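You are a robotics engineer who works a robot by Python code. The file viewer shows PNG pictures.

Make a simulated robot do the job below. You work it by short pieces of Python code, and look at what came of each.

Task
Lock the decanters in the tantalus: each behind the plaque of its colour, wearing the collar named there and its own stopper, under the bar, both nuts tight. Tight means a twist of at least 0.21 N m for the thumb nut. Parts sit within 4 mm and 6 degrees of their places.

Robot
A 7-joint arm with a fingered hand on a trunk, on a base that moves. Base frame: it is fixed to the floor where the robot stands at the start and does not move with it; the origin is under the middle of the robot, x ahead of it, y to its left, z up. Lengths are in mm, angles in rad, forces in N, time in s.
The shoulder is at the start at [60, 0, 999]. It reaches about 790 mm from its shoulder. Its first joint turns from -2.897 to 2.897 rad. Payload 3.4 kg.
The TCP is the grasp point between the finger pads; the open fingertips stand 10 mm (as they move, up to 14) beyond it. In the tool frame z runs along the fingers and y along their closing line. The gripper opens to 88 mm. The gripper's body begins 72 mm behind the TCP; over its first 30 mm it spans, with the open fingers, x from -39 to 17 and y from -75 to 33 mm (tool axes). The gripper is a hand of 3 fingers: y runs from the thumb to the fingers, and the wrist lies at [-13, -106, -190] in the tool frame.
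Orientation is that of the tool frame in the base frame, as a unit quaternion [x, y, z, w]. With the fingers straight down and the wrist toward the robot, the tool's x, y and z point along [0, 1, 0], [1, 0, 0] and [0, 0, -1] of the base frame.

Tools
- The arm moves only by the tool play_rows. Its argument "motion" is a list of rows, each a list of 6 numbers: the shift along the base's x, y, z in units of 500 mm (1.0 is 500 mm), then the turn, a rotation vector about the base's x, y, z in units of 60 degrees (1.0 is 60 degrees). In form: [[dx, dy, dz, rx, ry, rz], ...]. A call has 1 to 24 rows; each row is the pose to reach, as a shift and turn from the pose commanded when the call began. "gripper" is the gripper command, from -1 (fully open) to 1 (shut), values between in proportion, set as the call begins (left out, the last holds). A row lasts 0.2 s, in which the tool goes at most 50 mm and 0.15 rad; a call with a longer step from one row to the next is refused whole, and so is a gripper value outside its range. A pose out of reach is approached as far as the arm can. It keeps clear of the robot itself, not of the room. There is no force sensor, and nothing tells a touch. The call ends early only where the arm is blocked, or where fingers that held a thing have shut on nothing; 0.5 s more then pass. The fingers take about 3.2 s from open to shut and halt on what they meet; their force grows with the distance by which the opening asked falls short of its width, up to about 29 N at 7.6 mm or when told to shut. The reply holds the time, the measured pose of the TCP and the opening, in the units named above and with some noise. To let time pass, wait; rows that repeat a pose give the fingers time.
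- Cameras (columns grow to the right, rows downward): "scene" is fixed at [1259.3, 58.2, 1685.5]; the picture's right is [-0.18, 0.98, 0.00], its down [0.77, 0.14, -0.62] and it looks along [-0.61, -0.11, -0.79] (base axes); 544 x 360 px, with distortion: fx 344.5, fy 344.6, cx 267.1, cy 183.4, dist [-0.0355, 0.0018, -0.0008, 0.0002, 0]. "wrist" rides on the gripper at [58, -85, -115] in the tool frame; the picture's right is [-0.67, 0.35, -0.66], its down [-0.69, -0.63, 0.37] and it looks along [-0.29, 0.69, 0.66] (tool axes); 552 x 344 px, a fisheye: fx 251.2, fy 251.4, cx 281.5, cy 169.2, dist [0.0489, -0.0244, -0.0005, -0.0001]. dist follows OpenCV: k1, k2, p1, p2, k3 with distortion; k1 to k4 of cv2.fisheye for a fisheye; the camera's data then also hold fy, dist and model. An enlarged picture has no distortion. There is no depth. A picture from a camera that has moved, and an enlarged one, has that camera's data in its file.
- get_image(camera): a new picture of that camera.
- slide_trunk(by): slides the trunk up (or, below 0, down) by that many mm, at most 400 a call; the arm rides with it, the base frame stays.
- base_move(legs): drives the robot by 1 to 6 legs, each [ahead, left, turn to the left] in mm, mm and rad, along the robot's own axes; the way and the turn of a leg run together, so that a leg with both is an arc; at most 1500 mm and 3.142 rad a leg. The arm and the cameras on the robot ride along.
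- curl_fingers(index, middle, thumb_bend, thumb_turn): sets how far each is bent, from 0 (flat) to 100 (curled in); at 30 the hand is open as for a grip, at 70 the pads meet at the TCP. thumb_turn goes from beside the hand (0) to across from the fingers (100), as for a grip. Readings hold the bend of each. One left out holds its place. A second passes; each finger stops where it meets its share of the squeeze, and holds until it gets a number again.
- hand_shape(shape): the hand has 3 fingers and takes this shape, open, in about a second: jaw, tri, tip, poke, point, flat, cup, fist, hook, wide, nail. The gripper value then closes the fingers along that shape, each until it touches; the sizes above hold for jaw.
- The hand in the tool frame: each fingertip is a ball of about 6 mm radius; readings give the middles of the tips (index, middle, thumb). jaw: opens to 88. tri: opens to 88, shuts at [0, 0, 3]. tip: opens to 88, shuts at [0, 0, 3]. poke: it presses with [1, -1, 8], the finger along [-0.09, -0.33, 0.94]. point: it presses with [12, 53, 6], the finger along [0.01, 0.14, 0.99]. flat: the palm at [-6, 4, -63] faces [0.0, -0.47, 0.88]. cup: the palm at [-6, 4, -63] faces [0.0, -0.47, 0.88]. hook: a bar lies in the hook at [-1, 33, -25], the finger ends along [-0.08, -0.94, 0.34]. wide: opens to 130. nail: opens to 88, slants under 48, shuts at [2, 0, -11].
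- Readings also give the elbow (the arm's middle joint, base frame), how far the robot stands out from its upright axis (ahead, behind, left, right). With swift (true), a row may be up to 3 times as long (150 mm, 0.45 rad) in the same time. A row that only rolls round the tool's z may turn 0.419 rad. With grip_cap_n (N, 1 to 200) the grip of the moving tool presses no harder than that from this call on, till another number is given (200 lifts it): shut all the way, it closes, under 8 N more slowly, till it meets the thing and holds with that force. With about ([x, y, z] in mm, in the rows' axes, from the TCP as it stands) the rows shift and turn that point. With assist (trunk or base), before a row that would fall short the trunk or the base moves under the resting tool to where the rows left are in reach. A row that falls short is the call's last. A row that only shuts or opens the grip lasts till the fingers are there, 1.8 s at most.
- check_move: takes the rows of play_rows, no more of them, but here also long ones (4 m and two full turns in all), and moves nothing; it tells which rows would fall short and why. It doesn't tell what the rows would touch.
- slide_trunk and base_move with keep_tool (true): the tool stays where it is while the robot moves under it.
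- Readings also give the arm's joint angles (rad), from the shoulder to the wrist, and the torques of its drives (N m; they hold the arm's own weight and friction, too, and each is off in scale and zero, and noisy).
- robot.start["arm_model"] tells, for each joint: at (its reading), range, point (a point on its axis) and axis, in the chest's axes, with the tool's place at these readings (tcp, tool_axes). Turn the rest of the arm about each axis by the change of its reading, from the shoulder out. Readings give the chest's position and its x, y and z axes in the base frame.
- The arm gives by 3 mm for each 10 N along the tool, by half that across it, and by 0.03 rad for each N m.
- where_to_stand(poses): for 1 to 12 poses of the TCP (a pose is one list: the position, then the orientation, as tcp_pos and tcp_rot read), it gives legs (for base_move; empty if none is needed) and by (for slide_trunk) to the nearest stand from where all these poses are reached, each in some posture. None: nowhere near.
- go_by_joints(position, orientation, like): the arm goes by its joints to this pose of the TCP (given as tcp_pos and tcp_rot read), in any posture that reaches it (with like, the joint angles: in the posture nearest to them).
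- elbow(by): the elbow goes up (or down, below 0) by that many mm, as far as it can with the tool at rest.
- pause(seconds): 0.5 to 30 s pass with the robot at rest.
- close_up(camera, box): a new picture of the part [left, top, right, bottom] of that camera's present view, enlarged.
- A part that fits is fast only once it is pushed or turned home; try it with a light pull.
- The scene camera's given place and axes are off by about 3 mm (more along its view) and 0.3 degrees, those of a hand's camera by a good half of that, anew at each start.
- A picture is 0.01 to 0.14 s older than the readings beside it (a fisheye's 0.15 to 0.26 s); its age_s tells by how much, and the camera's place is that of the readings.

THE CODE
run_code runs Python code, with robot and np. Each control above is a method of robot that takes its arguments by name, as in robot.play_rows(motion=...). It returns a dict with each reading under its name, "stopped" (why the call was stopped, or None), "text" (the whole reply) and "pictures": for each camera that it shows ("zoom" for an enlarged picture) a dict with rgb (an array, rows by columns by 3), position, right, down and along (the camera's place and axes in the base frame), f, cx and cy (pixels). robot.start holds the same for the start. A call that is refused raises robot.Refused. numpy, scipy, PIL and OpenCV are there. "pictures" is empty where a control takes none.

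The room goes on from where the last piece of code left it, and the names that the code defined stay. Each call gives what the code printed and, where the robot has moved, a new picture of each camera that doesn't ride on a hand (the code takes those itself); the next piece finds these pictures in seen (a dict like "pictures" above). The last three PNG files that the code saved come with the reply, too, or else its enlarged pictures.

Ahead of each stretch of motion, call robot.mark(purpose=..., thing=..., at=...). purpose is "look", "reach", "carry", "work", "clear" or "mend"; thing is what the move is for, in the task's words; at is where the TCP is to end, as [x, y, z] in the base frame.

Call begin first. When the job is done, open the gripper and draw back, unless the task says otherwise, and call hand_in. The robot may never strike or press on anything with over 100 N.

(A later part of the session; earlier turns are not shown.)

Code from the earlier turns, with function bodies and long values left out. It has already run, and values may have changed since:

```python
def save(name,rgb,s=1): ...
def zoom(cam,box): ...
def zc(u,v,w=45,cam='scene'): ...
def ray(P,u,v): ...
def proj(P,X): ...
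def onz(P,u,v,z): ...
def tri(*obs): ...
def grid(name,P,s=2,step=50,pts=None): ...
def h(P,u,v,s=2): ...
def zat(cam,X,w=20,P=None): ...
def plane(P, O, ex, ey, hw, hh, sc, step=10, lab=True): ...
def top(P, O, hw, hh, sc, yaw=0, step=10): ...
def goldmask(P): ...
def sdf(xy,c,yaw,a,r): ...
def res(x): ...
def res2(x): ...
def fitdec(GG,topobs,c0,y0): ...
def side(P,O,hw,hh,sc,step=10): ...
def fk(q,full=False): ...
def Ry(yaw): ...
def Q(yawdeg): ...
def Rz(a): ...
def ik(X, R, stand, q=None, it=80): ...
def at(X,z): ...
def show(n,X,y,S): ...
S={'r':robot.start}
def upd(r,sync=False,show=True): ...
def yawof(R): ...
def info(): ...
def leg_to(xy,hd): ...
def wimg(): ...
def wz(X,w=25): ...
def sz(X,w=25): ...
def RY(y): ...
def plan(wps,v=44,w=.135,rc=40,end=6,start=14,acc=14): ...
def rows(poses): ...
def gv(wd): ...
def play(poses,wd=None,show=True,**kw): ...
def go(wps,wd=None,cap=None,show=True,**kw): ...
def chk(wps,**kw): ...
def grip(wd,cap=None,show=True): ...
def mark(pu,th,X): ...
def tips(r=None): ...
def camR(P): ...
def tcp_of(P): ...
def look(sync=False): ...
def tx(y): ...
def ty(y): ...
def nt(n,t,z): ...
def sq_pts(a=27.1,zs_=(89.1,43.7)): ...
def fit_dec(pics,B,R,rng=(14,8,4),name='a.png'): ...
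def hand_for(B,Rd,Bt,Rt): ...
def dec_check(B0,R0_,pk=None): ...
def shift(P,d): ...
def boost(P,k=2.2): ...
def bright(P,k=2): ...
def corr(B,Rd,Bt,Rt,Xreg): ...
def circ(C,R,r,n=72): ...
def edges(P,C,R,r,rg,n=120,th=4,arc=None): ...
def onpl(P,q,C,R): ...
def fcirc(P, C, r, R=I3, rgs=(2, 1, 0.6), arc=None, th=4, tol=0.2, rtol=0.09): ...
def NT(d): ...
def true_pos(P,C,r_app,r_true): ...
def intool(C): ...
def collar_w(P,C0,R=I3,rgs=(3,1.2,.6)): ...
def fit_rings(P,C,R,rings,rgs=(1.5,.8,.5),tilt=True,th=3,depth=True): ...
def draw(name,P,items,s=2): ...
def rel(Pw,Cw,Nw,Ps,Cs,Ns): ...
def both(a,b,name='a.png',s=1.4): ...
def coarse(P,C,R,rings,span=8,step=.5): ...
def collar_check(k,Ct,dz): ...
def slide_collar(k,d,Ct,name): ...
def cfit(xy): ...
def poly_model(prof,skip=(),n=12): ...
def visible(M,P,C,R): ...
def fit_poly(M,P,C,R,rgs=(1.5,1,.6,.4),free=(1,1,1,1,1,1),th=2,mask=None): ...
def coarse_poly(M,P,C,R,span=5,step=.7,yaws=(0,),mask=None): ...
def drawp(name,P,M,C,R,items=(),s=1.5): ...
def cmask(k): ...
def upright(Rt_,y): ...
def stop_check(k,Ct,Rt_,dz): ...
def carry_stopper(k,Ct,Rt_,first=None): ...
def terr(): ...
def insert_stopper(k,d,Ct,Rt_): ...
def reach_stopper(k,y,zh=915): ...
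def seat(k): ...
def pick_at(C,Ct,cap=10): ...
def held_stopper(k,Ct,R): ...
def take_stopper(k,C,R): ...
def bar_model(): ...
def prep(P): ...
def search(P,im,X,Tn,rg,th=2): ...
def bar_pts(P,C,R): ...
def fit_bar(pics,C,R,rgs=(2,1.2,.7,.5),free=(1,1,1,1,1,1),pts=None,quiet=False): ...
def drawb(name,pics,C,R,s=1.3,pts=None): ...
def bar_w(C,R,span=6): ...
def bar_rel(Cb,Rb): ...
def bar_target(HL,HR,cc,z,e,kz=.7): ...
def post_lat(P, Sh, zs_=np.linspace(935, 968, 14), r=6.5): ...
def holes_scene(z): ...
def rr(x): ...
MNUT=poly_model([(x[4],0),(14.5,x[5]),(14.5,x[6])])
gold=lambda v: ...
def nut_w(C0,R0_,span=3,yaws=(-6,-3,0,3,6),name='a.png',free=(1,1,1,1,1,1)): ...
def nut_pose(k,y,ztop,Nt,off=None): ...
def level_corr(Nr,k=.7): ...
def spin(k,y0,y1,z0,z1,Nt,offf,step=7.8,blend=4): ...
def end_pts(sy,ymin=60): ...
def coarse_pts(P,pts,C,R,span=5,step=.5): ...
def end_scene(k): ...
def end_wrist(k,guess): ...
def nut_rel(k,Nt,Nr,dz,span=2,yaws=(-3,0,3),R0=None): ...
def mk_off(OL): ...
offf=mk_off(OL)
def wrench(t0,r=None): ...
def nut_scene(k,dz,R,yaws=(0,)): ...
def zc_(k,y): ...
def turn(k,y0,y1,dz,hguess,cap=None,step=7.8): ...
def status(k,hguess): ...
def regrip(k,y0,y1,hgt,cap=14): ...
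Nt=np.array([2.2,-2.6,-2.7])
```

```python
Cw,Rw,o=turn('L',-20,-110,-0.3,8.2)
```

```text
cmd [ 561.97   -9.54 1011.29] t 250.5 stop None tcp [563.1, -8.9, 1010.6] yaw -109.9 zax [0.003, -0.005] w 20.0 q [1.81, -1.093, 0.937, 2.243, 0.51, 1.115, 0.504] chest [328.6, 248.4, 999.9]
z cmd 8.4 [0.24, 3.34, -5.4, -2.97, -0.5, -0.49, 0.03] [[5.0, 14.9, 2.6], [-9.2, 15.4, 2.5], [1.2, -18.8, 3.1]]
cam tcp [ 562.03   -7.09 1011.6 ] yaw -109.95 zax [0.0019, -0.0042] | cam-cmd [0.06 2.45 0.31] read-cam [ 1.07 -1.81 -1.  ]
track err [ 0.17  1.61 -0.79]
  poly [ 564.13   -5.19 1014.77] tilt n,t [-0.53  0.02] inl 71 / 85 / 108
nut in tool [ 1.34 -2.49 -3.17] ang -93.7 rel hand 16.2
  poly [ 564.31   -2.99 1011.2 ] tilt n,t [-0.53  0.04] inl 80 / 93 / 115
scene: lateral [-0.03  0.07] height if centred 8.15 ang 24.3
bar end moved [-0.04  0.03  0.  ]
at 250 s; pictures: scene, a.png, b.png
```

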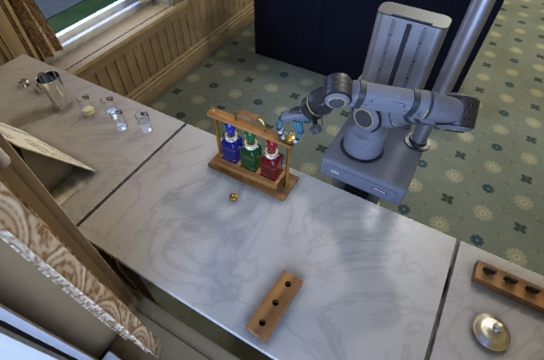

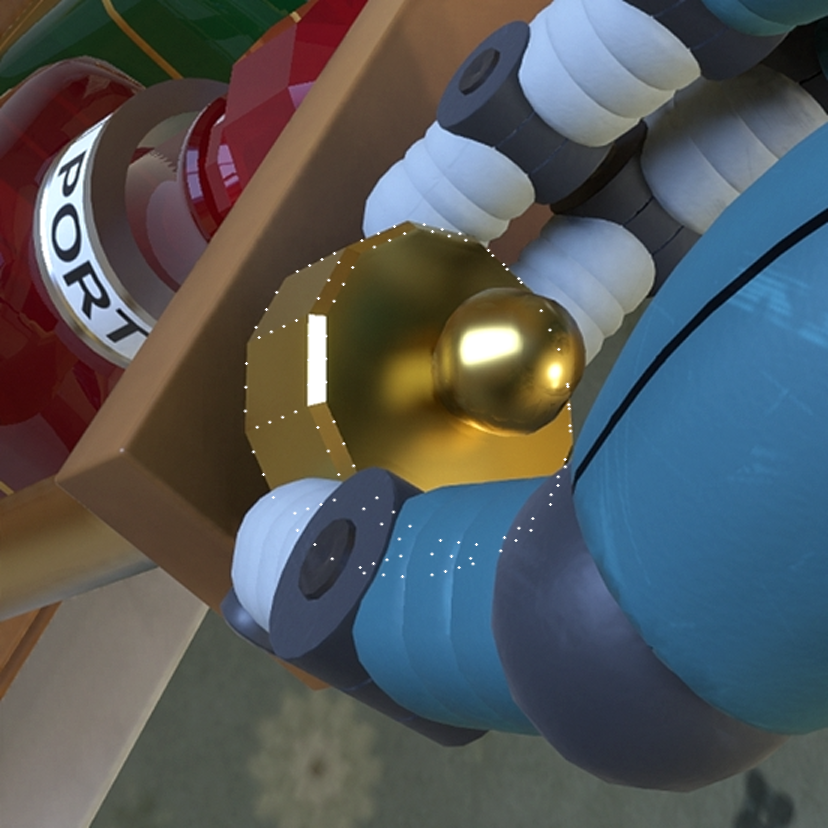

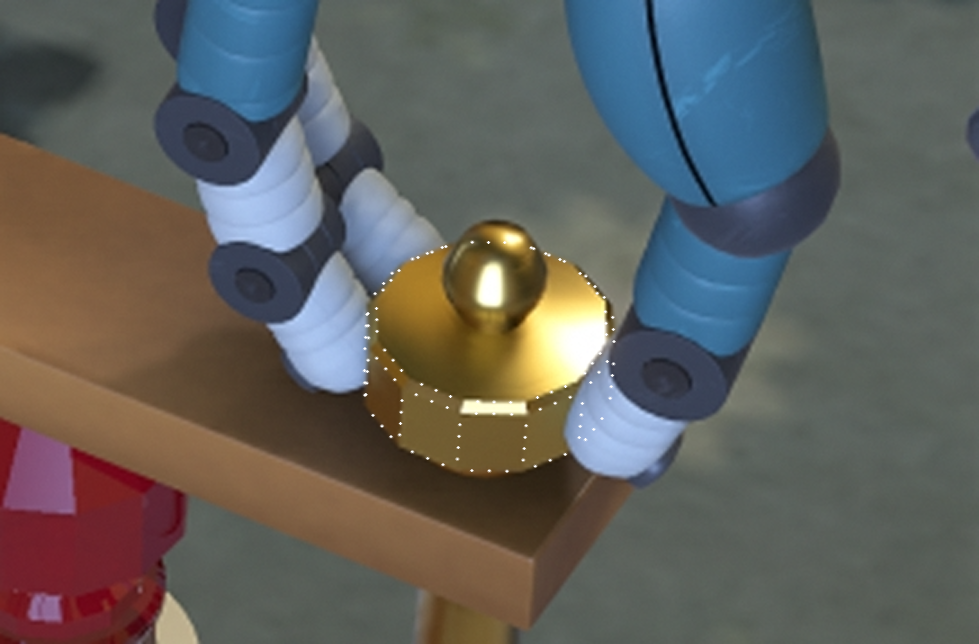

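```python
Cw,Rw,o=turn('L',-110,-200,-0.35,7.9)
```

```text
cmd [ 560.89   -7.55 1010.94] t 253.8 stop None tcp [561.4, -7.9, 1010.3] yaw 160.2 zax [-0.005, -0.003] w 21.4 q [2.454, -1.033, 1.333, 1.691, 0.377, 1.955, 1.866] chest [328.3, 245.9, 998.6]
z cmd 8.1 [-1.13, 5.41, -6.1, -1.79, -0.42, 0.43, -0.02] [[4.2, 15.3, 2.7], [-9.4, 16.2, 2.5], [0.3, -18.9, 3.7]]
cam tcp [ 560.75   -7.04 1010.28] yaw 160.22 zax [-0.0044, -0.0022] | cam-cmd [-0.14  0.51 -0.66] read-cam [ 0.65 -0.86  0.02]
track err [ 0.21  0.17 -1.15]
  poly [ 562.1    -8.92 1013.32] tilt n,t [-0.01 -0.03] inl 82 / 89 / 108
nut in tool [ 1.33 -1.9  -3.04] ang 174.7 rel hand 14.4
  poly [ 564.27   -2.94 1010.9 ] tilt n,t [-0.01 -0.03] inl 54 / 65 / 115
scene: lateral [-0.05  0.12] height if centred 7.89 ang 24.2
bar end moved [ 0.15 -0.02  0.  ]
at 254 s; pictures: scene, a.png, b.png
```

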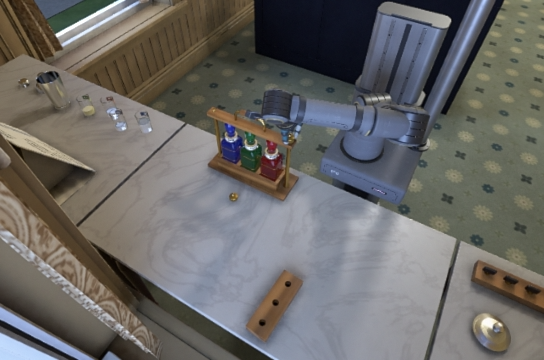

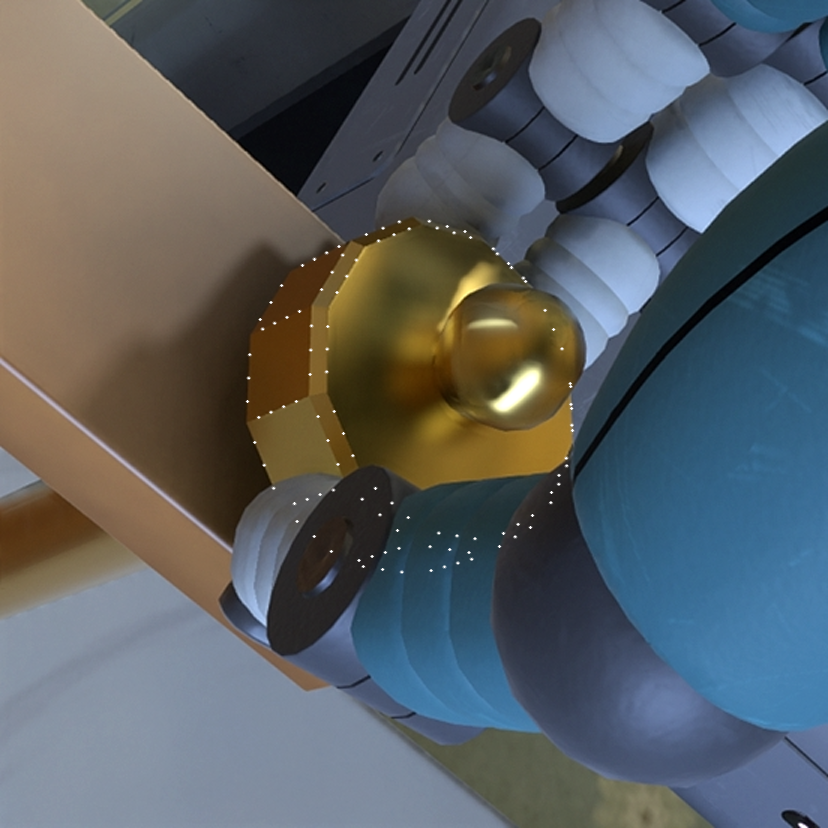

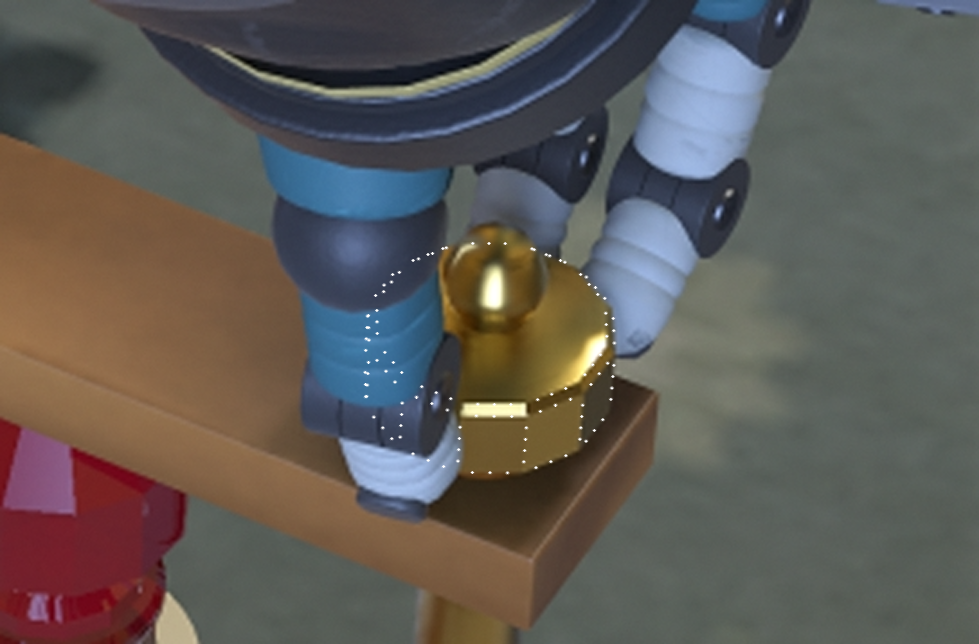

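```python
mark('work','left thumb nut',S['p'])
Cw,Rw,o=regrip('L',-200,70,8.2,14)
print(S['r']['joint torques'],S['r']['fingertips'])
```

```text
cam tcp [ 562.85   -6.16 1012.18] yaw 70.32 zax [0.0003, -0.0024] | cam-cmd [ 0.01 -0.27  1.01] read-cam [ 0.05 -0.14 -0.48]
track err [ 0.12 -0.22  0.22]
  poly [ 559.09   -7.59 1014.38] tilt n,t [-0.01 -0.03] inl 95 / 100 / 111
before closing [ 3.06 -2.62 -2.19]
[-0.8   0.12 -0.38]
cmd [ 562.21   -5.8  1010.87] t 268.1 stop None tcp [562.7, -6.1, 1011.5] yaw 70.4 zax [-0.002, 0.0] w 21.2 q [1.808, 1.306, 2.0, 1.742, -0.546, 1.824, -1.306] chest [327.3, 245.3, 998.8]
cam tcp [ 562.69   -5.97 1012.08] yaw 70.34 zax [-0.0009, -0.0026] | cam-cmd [ 0.48 -0.17  1.2 ] read-cam [ 0.01 -0.13 -0.58]
track err [0.51 0.02 0.36]
  poly [ 560.15   -7.58 1014.61] tilt n,t [-0.13  0.29] inl 77 / 84 / 108
nut in tool [ 1.84 -2.38 -2.53] ang 84.1 rel hand 13.7
  poly [ 564.66   -2.93 1011.2 ] tilt n,t [-0.13  0.3 ] inl 72 / 93 / 115
scene: lateral [-0.05  0.1 ] height if centred 7.82 ang 23.6
bar end moved [0.07 0.03 0.  ]
[-0.46, -6.02, 6.36, -1.13, 0.28, -0.09, 0.02] [[5.7, 16.3, 3.0], [-9.4, 14.0, 3.1], [1.8, -18.9, 2.3]]
at 268 s; pictures: scene, a.png, b.png
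```

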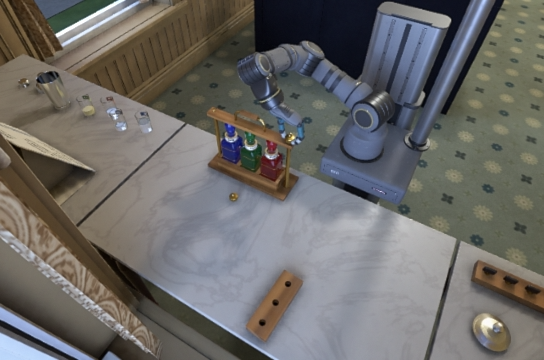

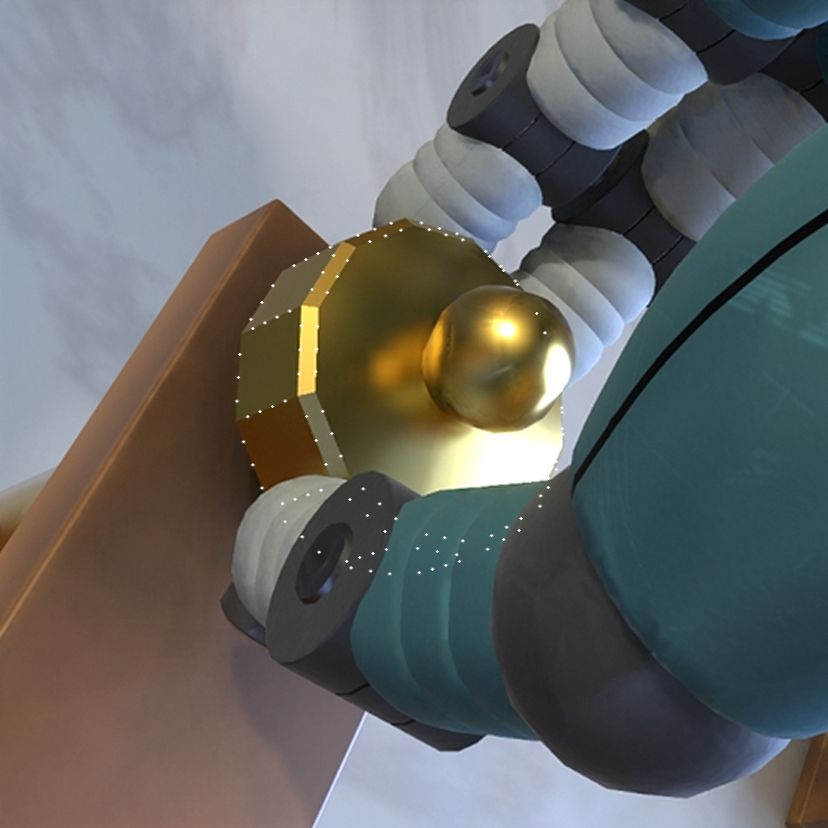

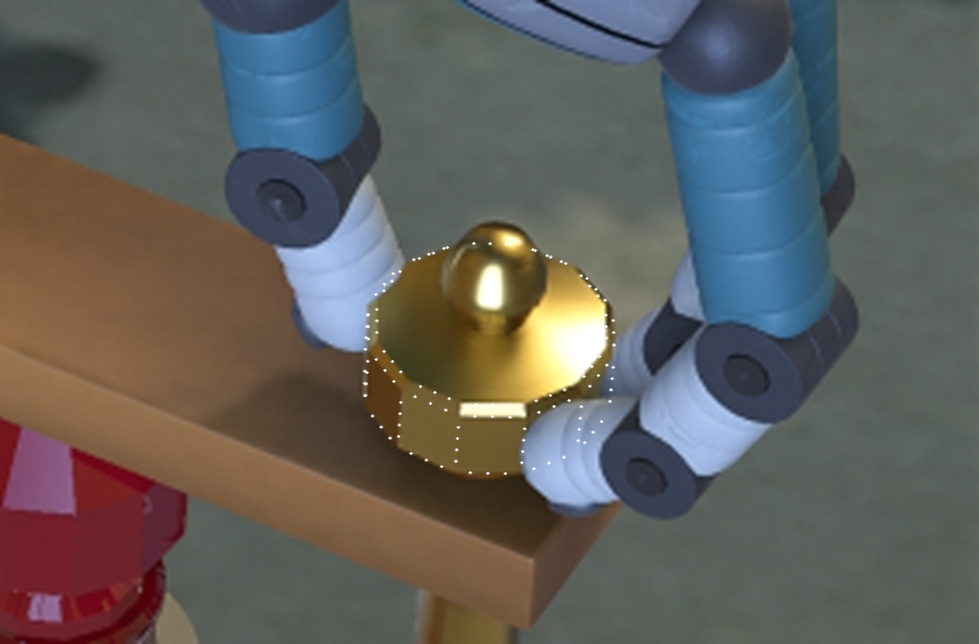

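```python
r=S['r'];print(r['text'])
x,R,ps,ax=fk(np.array(r['joint angles']),True);Cx=np.array(r['chest axes']).T
print([k for k in r])
ps_=spin('L',70,-200,8,7,Nt,offf,12.5)
print(len(ps_))
for a,b in [(0,13)]:
    print(robot.check_move(motion=rows(ps_[a:b]))['text'])
z=robot.close_up(camera='scene',box=[170,0,470,220])
```

```text
time: 268.1
tcp_pos: [562.7, -6.1, 1011.5]
tcp_rot: [0.17, 0.985, 0.0, -0.001]
width: 21.2
shape: jaw
bend: [61.0, 63.0, 58.0, 100.0]
fingertips: [[5.7, 16.3, 3.0], [-9.4, 14.0, 3.1], [1.8, -18.9, 2.3]]
joint angles: [1.808, 1.306, 2.0, 1.742, -0.546, 1.824, -1.306]
joint torques: [-0.46, -6.02, 6.36, -1.13, 0.28, -0.09, 0.02]
elbow: [273.9, 4.7, 1079.9]
joints allow a turn about the tool's z of: [1.222, -1.222]
trunk travel left (down, up): [-472.0, 118.0]
robot x, y, heading: [328.8, 246.9, -0.346]
stands out: [362.0, 265.0, 280.0, 332.0]
chest position: [327.3, 245.3, 998.8]
chest axes: [[0.9415, -0.3369, 0.0007], [0.3369, 0.9416, 0.0001], [-0.0007, 0.0002, 1.0]]
['stopped', 'text', 'time', 'tcp_pos', 'tcp_rot', 'width', 'shape', 'bend', 'fingertips', 'joint angles', 'joint torques', 'elbow', "joints allow a turn about the tool's z of", 'trunk travel left (down, up)', 'robot x, y, heading', 'stands out', 'chest position', 'chest axes', 'pictures']
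23
every row is in reach
fingertips at the last pose, as now bent (base frame): [[569.0, -25.0, 1008.0], [555.0, -25.0, 1008.0], [561.0, 9.0, 1009.0]]
at 268 s; pictures: scene, 569_zoom.png
```

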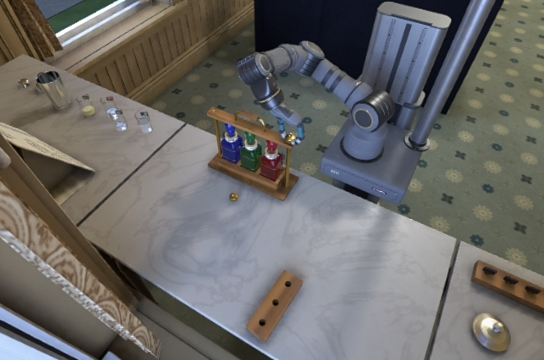

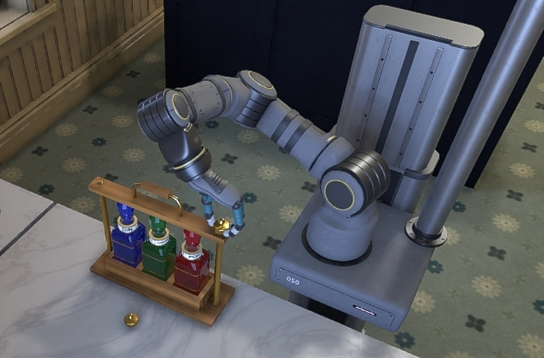

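```python
print(robot.check_move(motion=rows(ps_))['text'])
am=robot.start['arm_model'];print([ (j['range']) for j in am['joints']] if 'joints' in am else am)
```

```text
would fall short: row 16, 17, 18, 19, 20, 21, 22, 23 (row 16: joint 6, 7 at its end (1 is at the shoulder); short by 1.0 mm and 1.676 rad; another posture of the arm reaches the last pose; with assist the robot looks for a place from which the rows are in reach)
fingertips at the last pose, as now bent (base frame): [[544.0, -7.0, 1007.0], [551.0, 5.0, 1007.0], [578.0, -15.0, 1008.0]]
{'at': [-0.06493, -0.35901, -0.99222, 1.97798, 0.25988, 0.98698, -1.05907], 'range': [[-2.86234, 2.86234], [-1.46608, 2.05949], [-2.56563, 2.56563], [0.03491, 2.56563], [-2.86234, 2.86234], [-2.00713, 2.00713], [-3.00197, 3.00197]], 'point': [[60.7, -0.1, -153.2], [60.8, -0.1, 0.3], [33.5, -1.9, 73.5], [-10.9, -33.6, 250.7], [51.2, -117.5, 263.4], [190.1, -271.2, 222.2], [232.2, -271.2, 166.3]], 'axis': [[-0.0008, 0.0001, -1.0], [-0.065, 0.9979, 0.0002], [-0.3499, -0.023, 0.9365], [0.7469, 0.5966, 0.2936], [0.6578, -0.7275, -0.195], [0.6968, 0.4895, 0.5243], [0.6012, 0.0001, -0.7991]], 'slides': [False, False, False, False, False, False, False], 'tcp': [295.9, -258.5, 32.3], 'tool_axes': [[0.0001, 1.0, 0.0003], [1.0, -0.0001, -0.0008], [-0.0008, 0.0003, -1.0]]}
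at 268 s; pictures: scene
```

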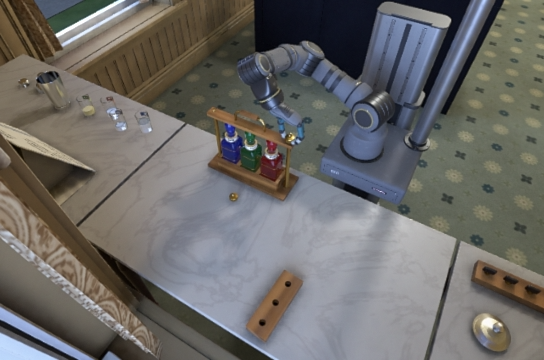

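```python
def rows_u(poses):
    out=rows(poses);prev=np.zeros(3)
    for r_ in out:
        v=np.array(r_[3:]);n=np.linalg.norm(v)
        if n>1e-6:
            c=[v*(n+6*k)/n for k in(-2,-1,0,1)];v=min(c,key=lambda w:np.linalg.norm(w-prev))
        r_[3:]=map(float,v);prev=v
    return out
print(robot.check_move(motion=rows_u(ps_))['text'])
```

```text
every row is in reach
fingertips at the last pose, as now bent (base frame): [[544.0, -7.0, 1007.0], [551.0, 5.0, 1007.0], [578.0, -15.0, 1008.0]]
at 268 s; pictures: scene
```

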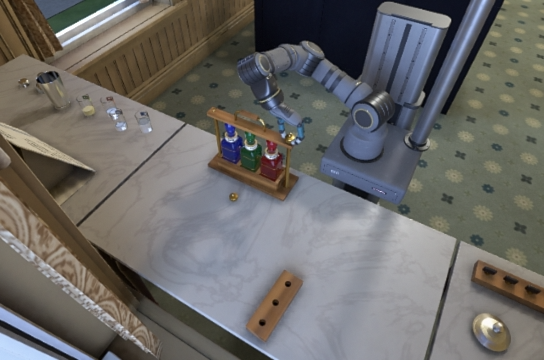

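```python
Cw,Rw,o=turn('L',70,-10,-0.27,7.55)
print(S['r']['elbow'])
```

```text
cmd [ 564.04   -8.15 1010.24] t 272.8 stop None tcp [564.3, -7.3, 1010.3] yaw -10.0 zax [0.003, -0.003] w 21.1 q [1.642, -0.487, 0.562, 2.243, 0.93, 1.255, -1.559] chest [326.4, 247.5, 999.4]
z cmd 7.6 [-0.69, -0.63, -1.64, -3.93, 1.02, -0.42, 0.03] [[5.8, 16.3, 4.0], [-8.9, 14.3, 3.3], [-0.3, -19.3, 1.3]]
cam tcp [ 561.67   -7.41 1010.5 ] yaw -10.08 zax [0.0007, -0.002] | cam-cmd [-2.37  0.73  0.26] read-cam [ 2.63  0.11 -0.2 ]
track err [-1.05  0.58 -0.36]
  poly [ 559.56   -4.85 1013.08] tilt n,t [0.41 0.38] inl 75 / 84 / 108
nut in tool [ 2.15 -2.52 -2.59] ang 5.6 rel hand 15.7
  poly [ 564.28   -2.95 1010.55] tilt n,t [0.42 0.37] inl 34 / 52 / 118
scene: lateral [-0.05  0.11] height if centred 7.53 ang 3.6
bar end moved [ 0.14 -0.02  0.  ]
[437.9, 304.3, 1242.2]
at 273 s; pictures: scene, a.png, b.png
```

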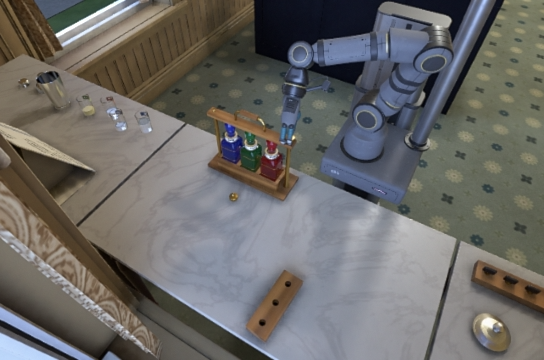

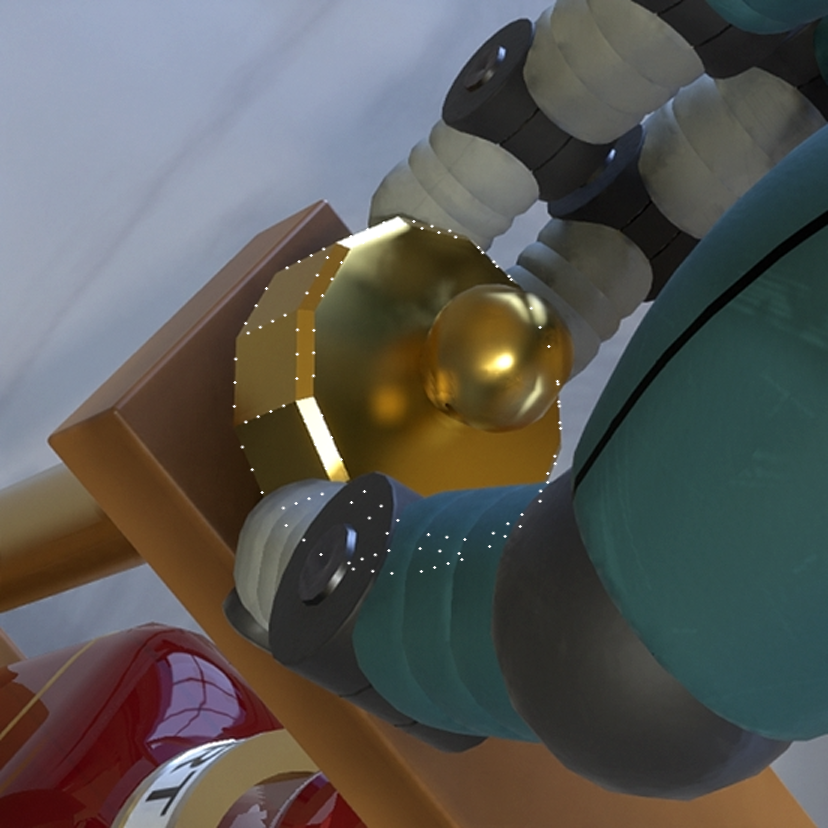

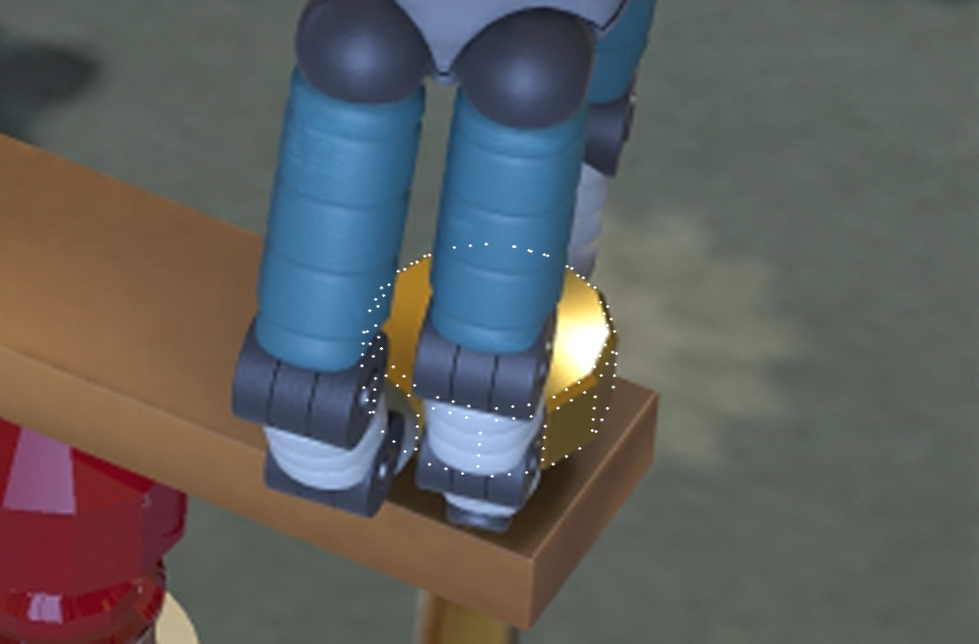

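```python
Cw,Rw,o=turn('L',-10,-110,-0.35,7.2)
print(S['r']['elbow'])
```

```text
cmd [ 561.97   -9.54 1010.13] t 276.3 stop None tcp [562.3, -8.7, 1010.8] yaw -109.8 zax [0.003, -0.009] w 20.6 q [1.927, -1.243, 0.925, 2.248, 0.677, 1.201, 0.358] chest [329.1, 247.3, 1000.7]
z cmd 7.3 [0.29, 4.32, -4.09, -1.83, -0.25, -0.33, 0.03] [[6.4, 14.4, 3.2], [-8.7, 13.8, 3.2], [0.3, -18.7, 2.4]]
cam tcp [ 561.11   -9.74 1009.56] yaw -109.77 zax [0.0019, -0.0084] | cam-cmd [-0.86 -0.2  -0.57] read-cam [1.19 1.04 1.24]
track err [-0.31  0.44 -0.32]
  poly [ 563.79   -8.16 1012.33] tilt n,t [-0.13  0.19] inl 75 / 82 / 108
nut in tool [ 2.   -2.38 -2.78] ang -94.5 rel hand 15.3
  poly [ 564.25   -2.99 1010.2 ] tilt n,t [-0.13  0.19] inl 77 / 93 / 115
scene: lateral [-0.03  0.08] height if centred 7.22 ang 24.9
bar end moved [0.2  0.04 0.  ]
[561.9, 390.3, 1103.7]
at 276 s; pictures: scene, a.png, b.png
```

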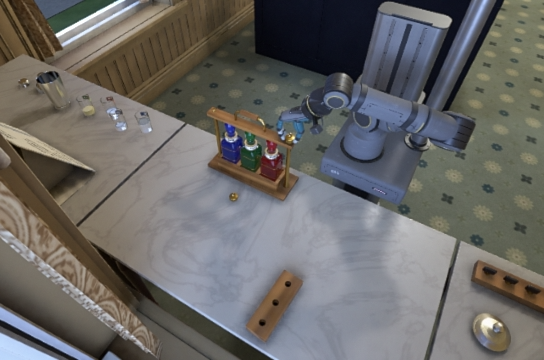

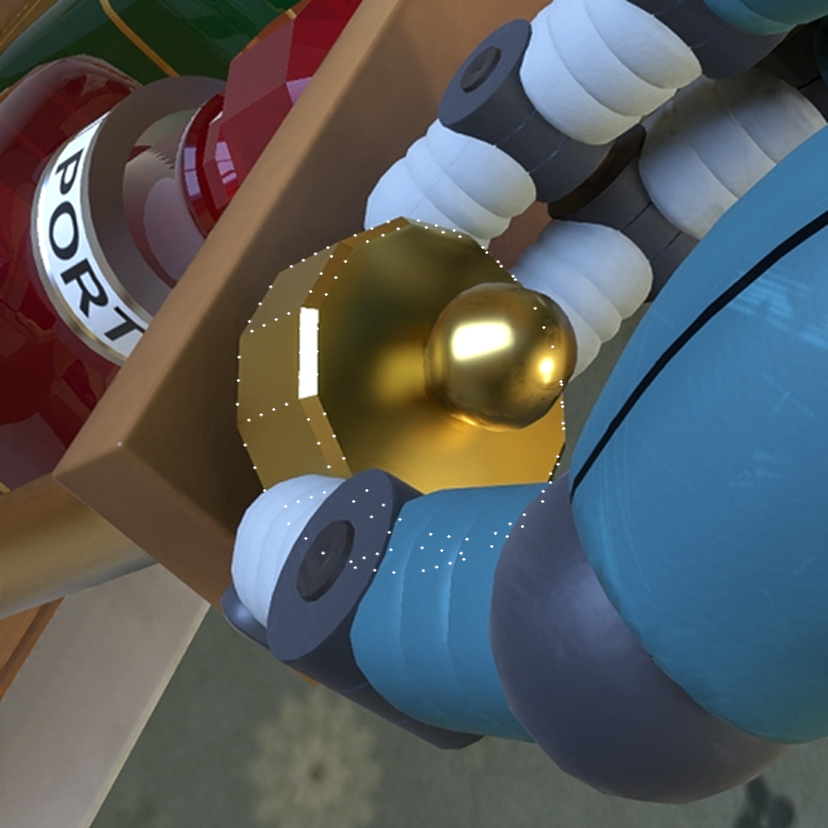

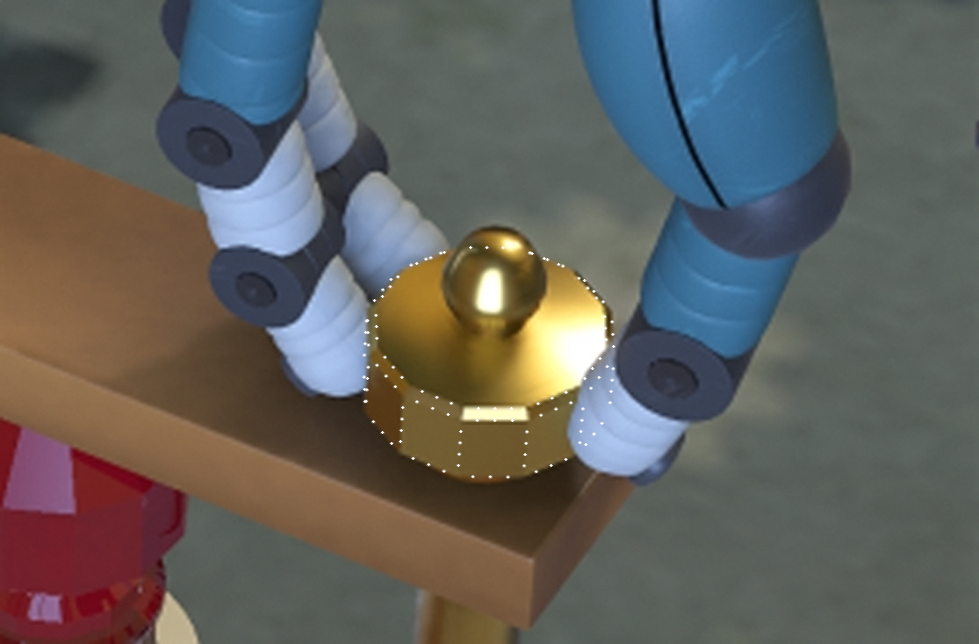

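```python
print(robot.check_move(motion=rows_u(spin('L',-110,-190,7.3,7,Nt,offf)))['text'])
Cw,Rw,o=turn('L',-110,-190,-0.27,6.95)
print(S['r']['elbow'])
```

```text
every row is in reach
fingertips at the last pose, as now bent (base frame): [[545.0, -12.0, 1007.0], [548.0, 3.0, 1007.0], [579.0, -13.0, 1008.0]]
cmd [ 560.83   -7.82 1009.86] t 279.2 stop None tcp [560.8, -8.6, 1008.9] yaw 170.2 zax [0.001, -0.002] w 20.6 q [2.388, -1.066, 1.288, 1.74, 0.37, 1.871, 1.71] chest [327.1, 247.3, 998.5]
z cmd 7.0 [-0.17, 5.56, -5.48, -1.94, -0.32, -0.18, 0.15] [[6.4, 14.4, 3.2], [-8.9, 14.9, 3.1], [-0.2, -18.7, 2.0]]
cam tcp [ 561.44   -7.95 1009.22] yaw 170.29 zax [0.0008, -0.003] | cam-cmd [ 0.61 -0.12 -0.64] read-cam [-0.64 -0.65 -0.32]
track err [ 0.35 -0.32 -1.33]
  poly [ 562.82   -9.47 1011.58] tilt n,t [-0.04 -0.3 ] inl 81 / 94 / 108
nut in tool [ 1.27 -1.62 -2.36] ang -173.1 rel hand 16.6
  poly [ 564.26   -2.97 1009.95] tilt n,t [-0.05 -0.3 ] inl 45 / 55 / 112
scene: lateral [-0.04  0.09] height if centred 6.95 ang 6.3
bar end moved [ 0.07 -0.02  0.  ]
[599.9, 283.9, 1132.2]
at 279 s; pictures: scene, a.png, b.png
```

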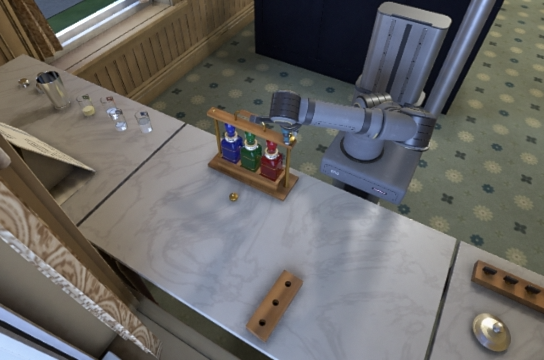

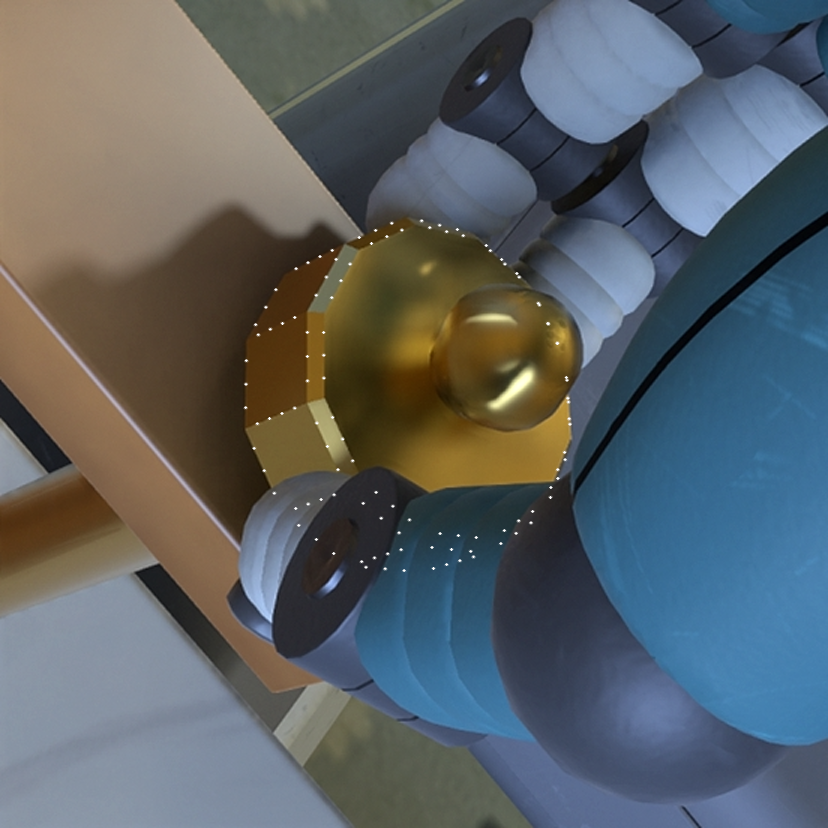

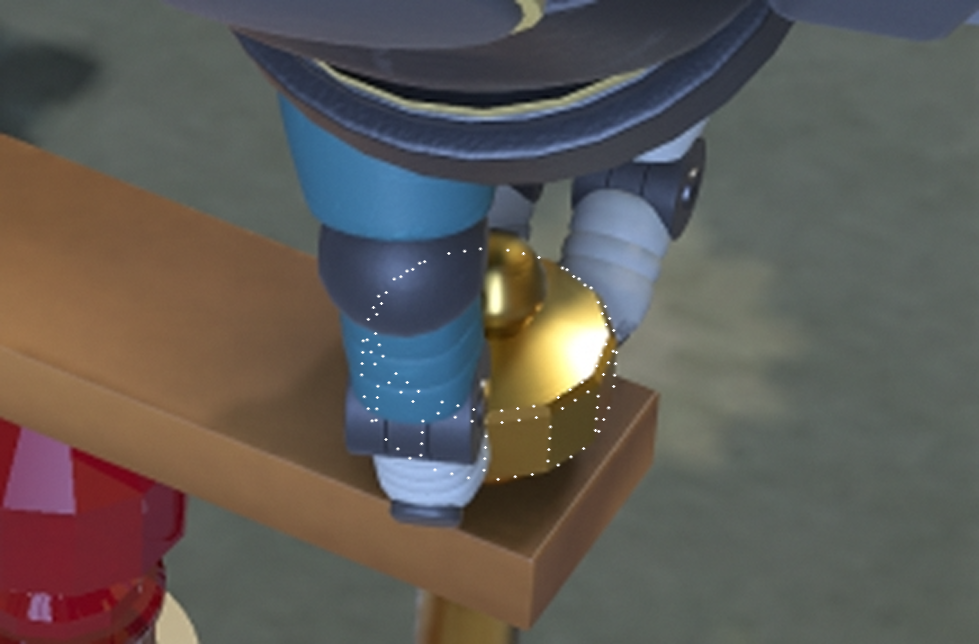

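```python
def regrip(k,y0,y1,hgt,cap=14):
    grip(44,show=False)
    ps=spin(k,y0,y1,hgt+.3,hgt,Nt,offf,8.3,6)
    if abs(y1-y0)>175: play(ps[:len(ps)//2],show=False);ps=ps[len(ps)//2:]
    play(ps,show=False)
    look();e=terr();a=bright(wz(S['X']+S['XR'].apply([0,0,4]),55),1.2)
    C0,R0_=coarse_poly(MNUT,a,S['X']+S['XR'].apply(Nt),Rw,4,.5);C,R=fit_poly(MNUT,a,C0,R0_,rgs=(.6,.45,.35,.3),free=(1,1,1,0,0,1));print('before closing',intool(C))
    d=C-(S['X']+S['XR'].apply(Nt))+.6*e;print(d);assert np.linalg.norm(d)<5
    r=play([(S['p']+d*.8,S['R'])]*6,0,grip_cap_n=cap)
    return status(k,hgt)
mark('work','left thumb nut',S['p'])
Cw,Rw,o=regrip('L',-190,81,7.2,14)
print(S['r']['joint torques'],S['r']['fingertips'],S['r']['elbow'])
```

```text
cam tcp [ 562.     -6.73 1010.24] yaw 81.02 zax [-0.0013, 0.0018] | cam-cmd [-0.52 -1.02 -0.09] read-cam [ 0.6  -0.17  0.96]
track err [ 0.18 -1.01 -0.02]
  poly [ 560.47   -8.77 1012.19] tilt n,t [-0.04 -0.3 ] inl 94 / 102 / 111
before closing [ 1.2  -2.24 -1.94]
[ 0.94 -0.41 -0.77]
cmd [ 563.28   -6.05 1009.72] t 291.8 stop None tcp [561.6, -7.8, 1010.6] yaw 81.1 zax [-0.004, 0.0] w 19.6 q [0.815, 0.154, 0.073, 1.691, 0.368, 1.826, -2.503] chest [327.2, 245.6, 997.3]
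cam tcp [ 561.99   -5.13 1010.3 ] yaw 81.05 zax [-0.0028, -0.0002] | cam-cmd [-1.29  0.92  0.58] read-cam [-0.39 -2.67  0.3 ]
track err [-1.24 -1.06  0.26]
  poly [ 559.63   -7.13 1013.04] tilt n,t [-0.13  0.45] inl 72 / 79 / 108
nut in tool [ 2.03 -2.35 -2.73] ang 96.7 rel hand 15.6
  poly [ 564.53   -2.97 1010.2 ] tilt n,t [-0.13  0.45] inl 61 / 87 / 112
scene: lateral [-0.03  0.08] height if centred 6.94 ang 6.4
bar end moved [0.04 0.06 0.  ]
[-0.96, -5.48, 0.97, -3.17, 0.56, 0.4, 0.01] [[5.8, 15.7, 3.0], [-9.5, 15.3, 2.9], [0.1, -18.9, 2.5]] [417.4, 156.3, 1249.4]
at 292 s; pictures: scene, a.png, b.png
```

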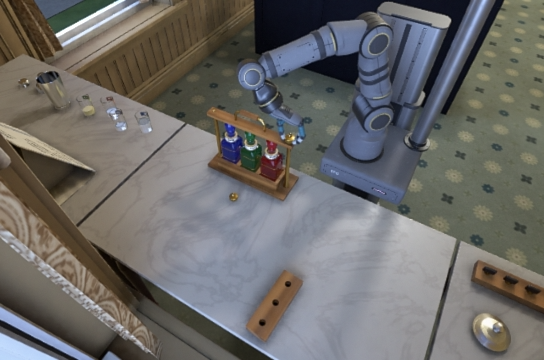

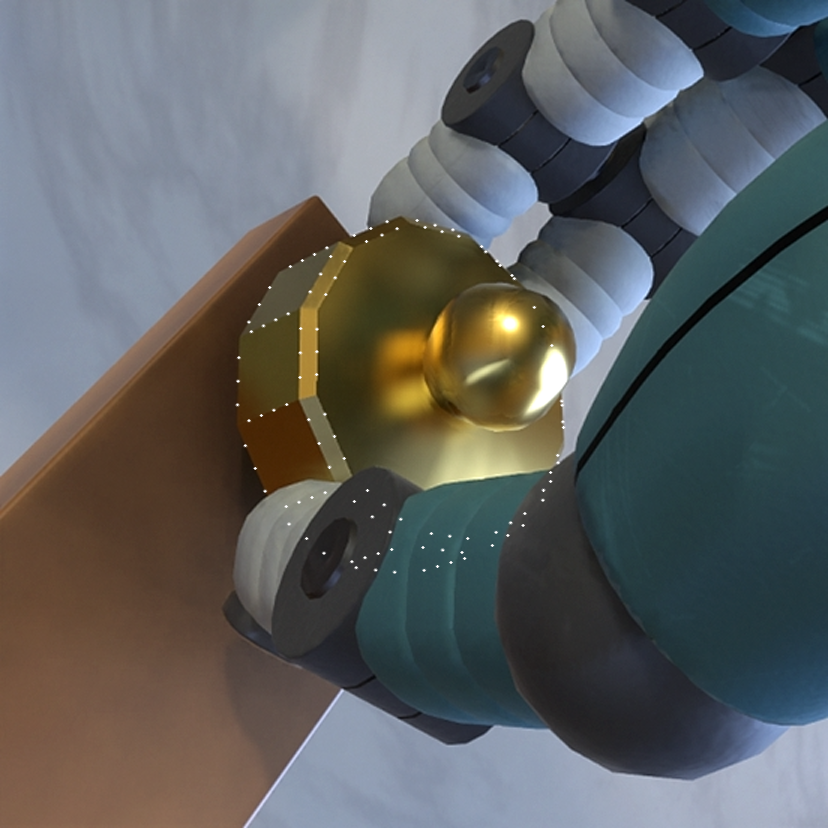

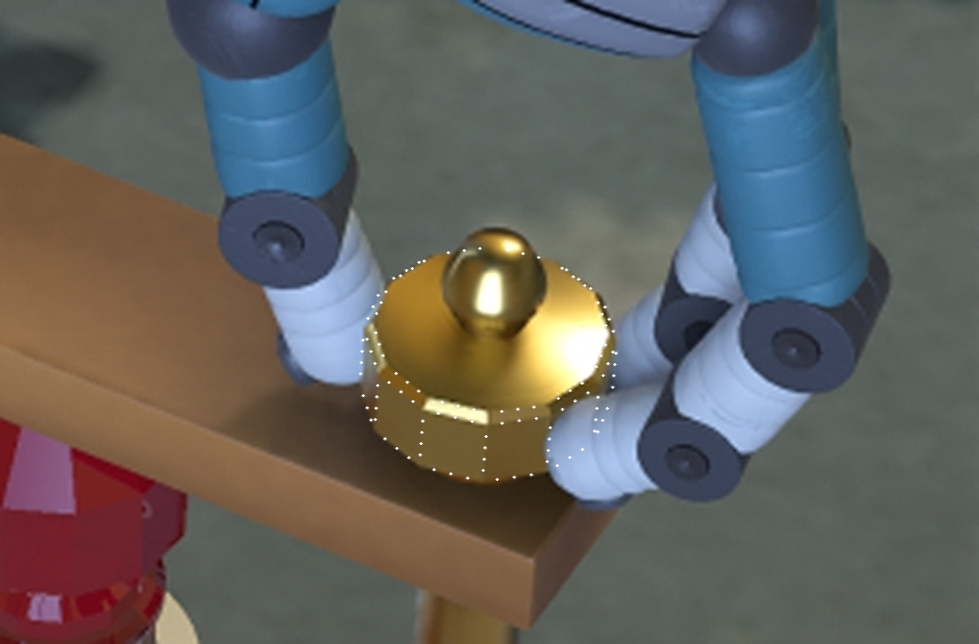

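```python
Cw,Rw,o=turn('L',81,6,-0.25,6.7)
print(S['r']['elbow'])
```

```text
cmd [ 564.04   -7.68 1008.82] t 294.6 stop None tcp [564.1, -5.6, 1010.5] yaw 6.3 zax [-0.0, 0.006] w 19.0 q [1.009, -0.274, 0.056, 2.147, 0.698, 1.241, -1.632] chest [326.9, 247.3, 999.3]
z cmd 6.3 [-0.65, -2.54, 0.17, -3.98, 0.63, -0.5, 0.16] [[5.8, 15.5, 3.2], [-9.9, 14.5, 3.1], [0.3, -18.7, 3.2]]
cam tcp [ 562.46   -7.31 1007.93] yaw 6.41 zax [0.0024, 0.0039] | cam-cmd [-1.58  0.37 -0.89] read-cam [1.64 1.71 2.57]
track err [-1.06  1.21  0.16]
  poly [ 560.06   -6.06 1011.36] tilt n,t [0.08 0.11] inl 74 / 85 / 108
nut in tool [ 1.52 -2.24 -3.43] ang 24.3 rel hand 17.8
  poly [ 562.05   -5.29 1009.7 ] tilt n,t [0.08 0.11] inl 11 / 14 / 115
scene: lateral [ 0.84 -1.82] height if centred 9.03 ang 24.1
bar end moved [0.11 0.09 0.  ]
[379.7, 262.4, 1261.0]
at 295 s; pictures: scene, a.png, b.png
```

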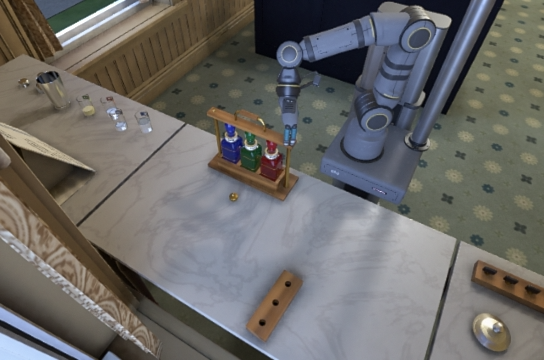

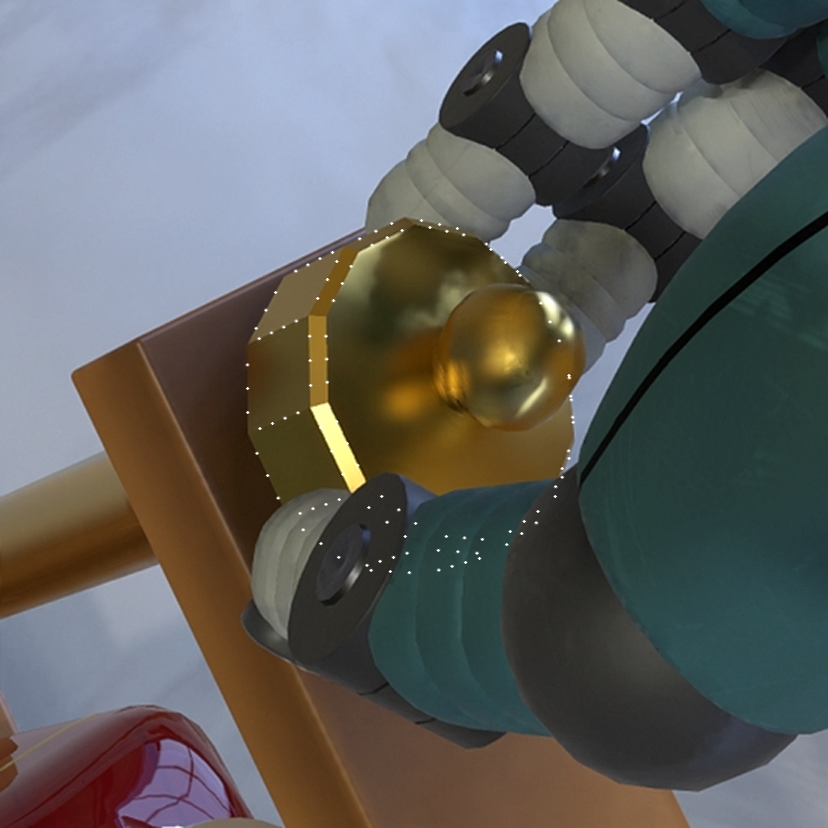

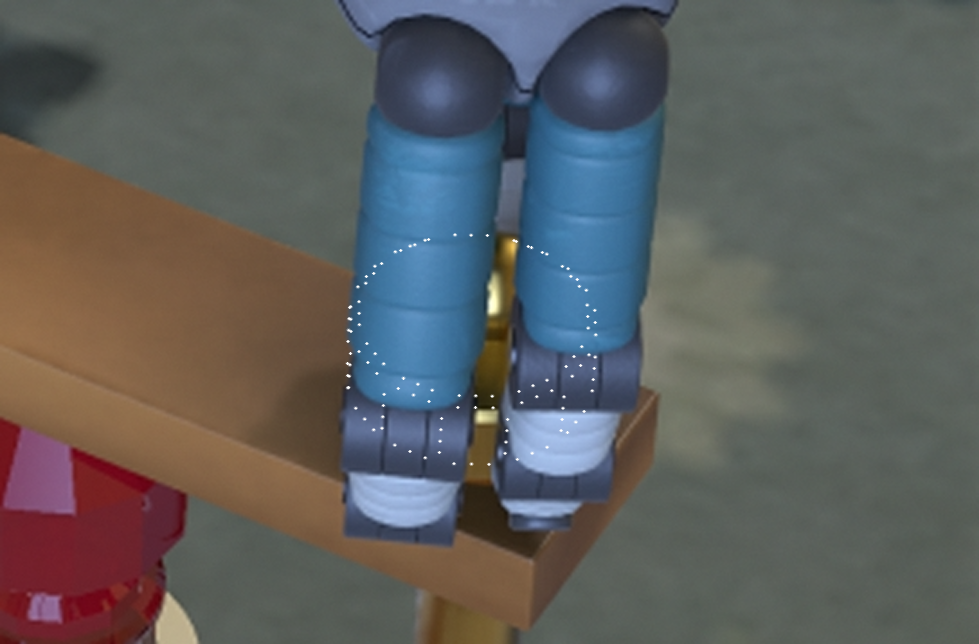

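```python
Cw,Rw,o=turn('L',6,-69,-0.1,6.45)
print(S['r']['elbow'])
```

```text
cmd [ 563.09   -9.46 1009.09] t 297.3 stop None tcp [565.6, -8.7, 1010.2] yaw -69.3 zax [0.002, 0.0] w 11.8 q [1.431, -0.812, 0.614, 2.389, 0.567, 0.838, -0.216] chest [328.6, 246.6, 999.4]
z cmd 6.2 [1.7, 0.59, -4.73, -3.47, -1.16, -0.89, -0.14] [[4.2, 3.1, 0.2], [-9.1, 11.4, 2.5], [6.6, -6.9, 0.9]]
cam tcp [ 565.11   -6.98 1008.91] yaw -69.26 zax [0.002, 0.0005] | cam-cmd [ 2.02  2.48 -0.18] read-cam [ 0.49 -1.72  1.29]
track err [1.66 2.23 0.09]
  poly [ 566.75   -6.19 1011.86] tilt n,t [0.94 2.14] inl 40 / 61 / 118
nut in tool [ 1.83 -0.16 -2.95] ang -41.1 rel hand 28.1
  poly [ 564.35    1.41 1009.45] tilt n,t [1.16 2.03] inl 19 / 34 / 118
scene: lateral [-1.83  4.07] height if centred 6.03 ang 12.9
bar end moved [ 1.56 -2.16  0.  ]
[436.6, 388.6, 1201.3]
at 297 s; pictures: scene, a.png, b.png
```

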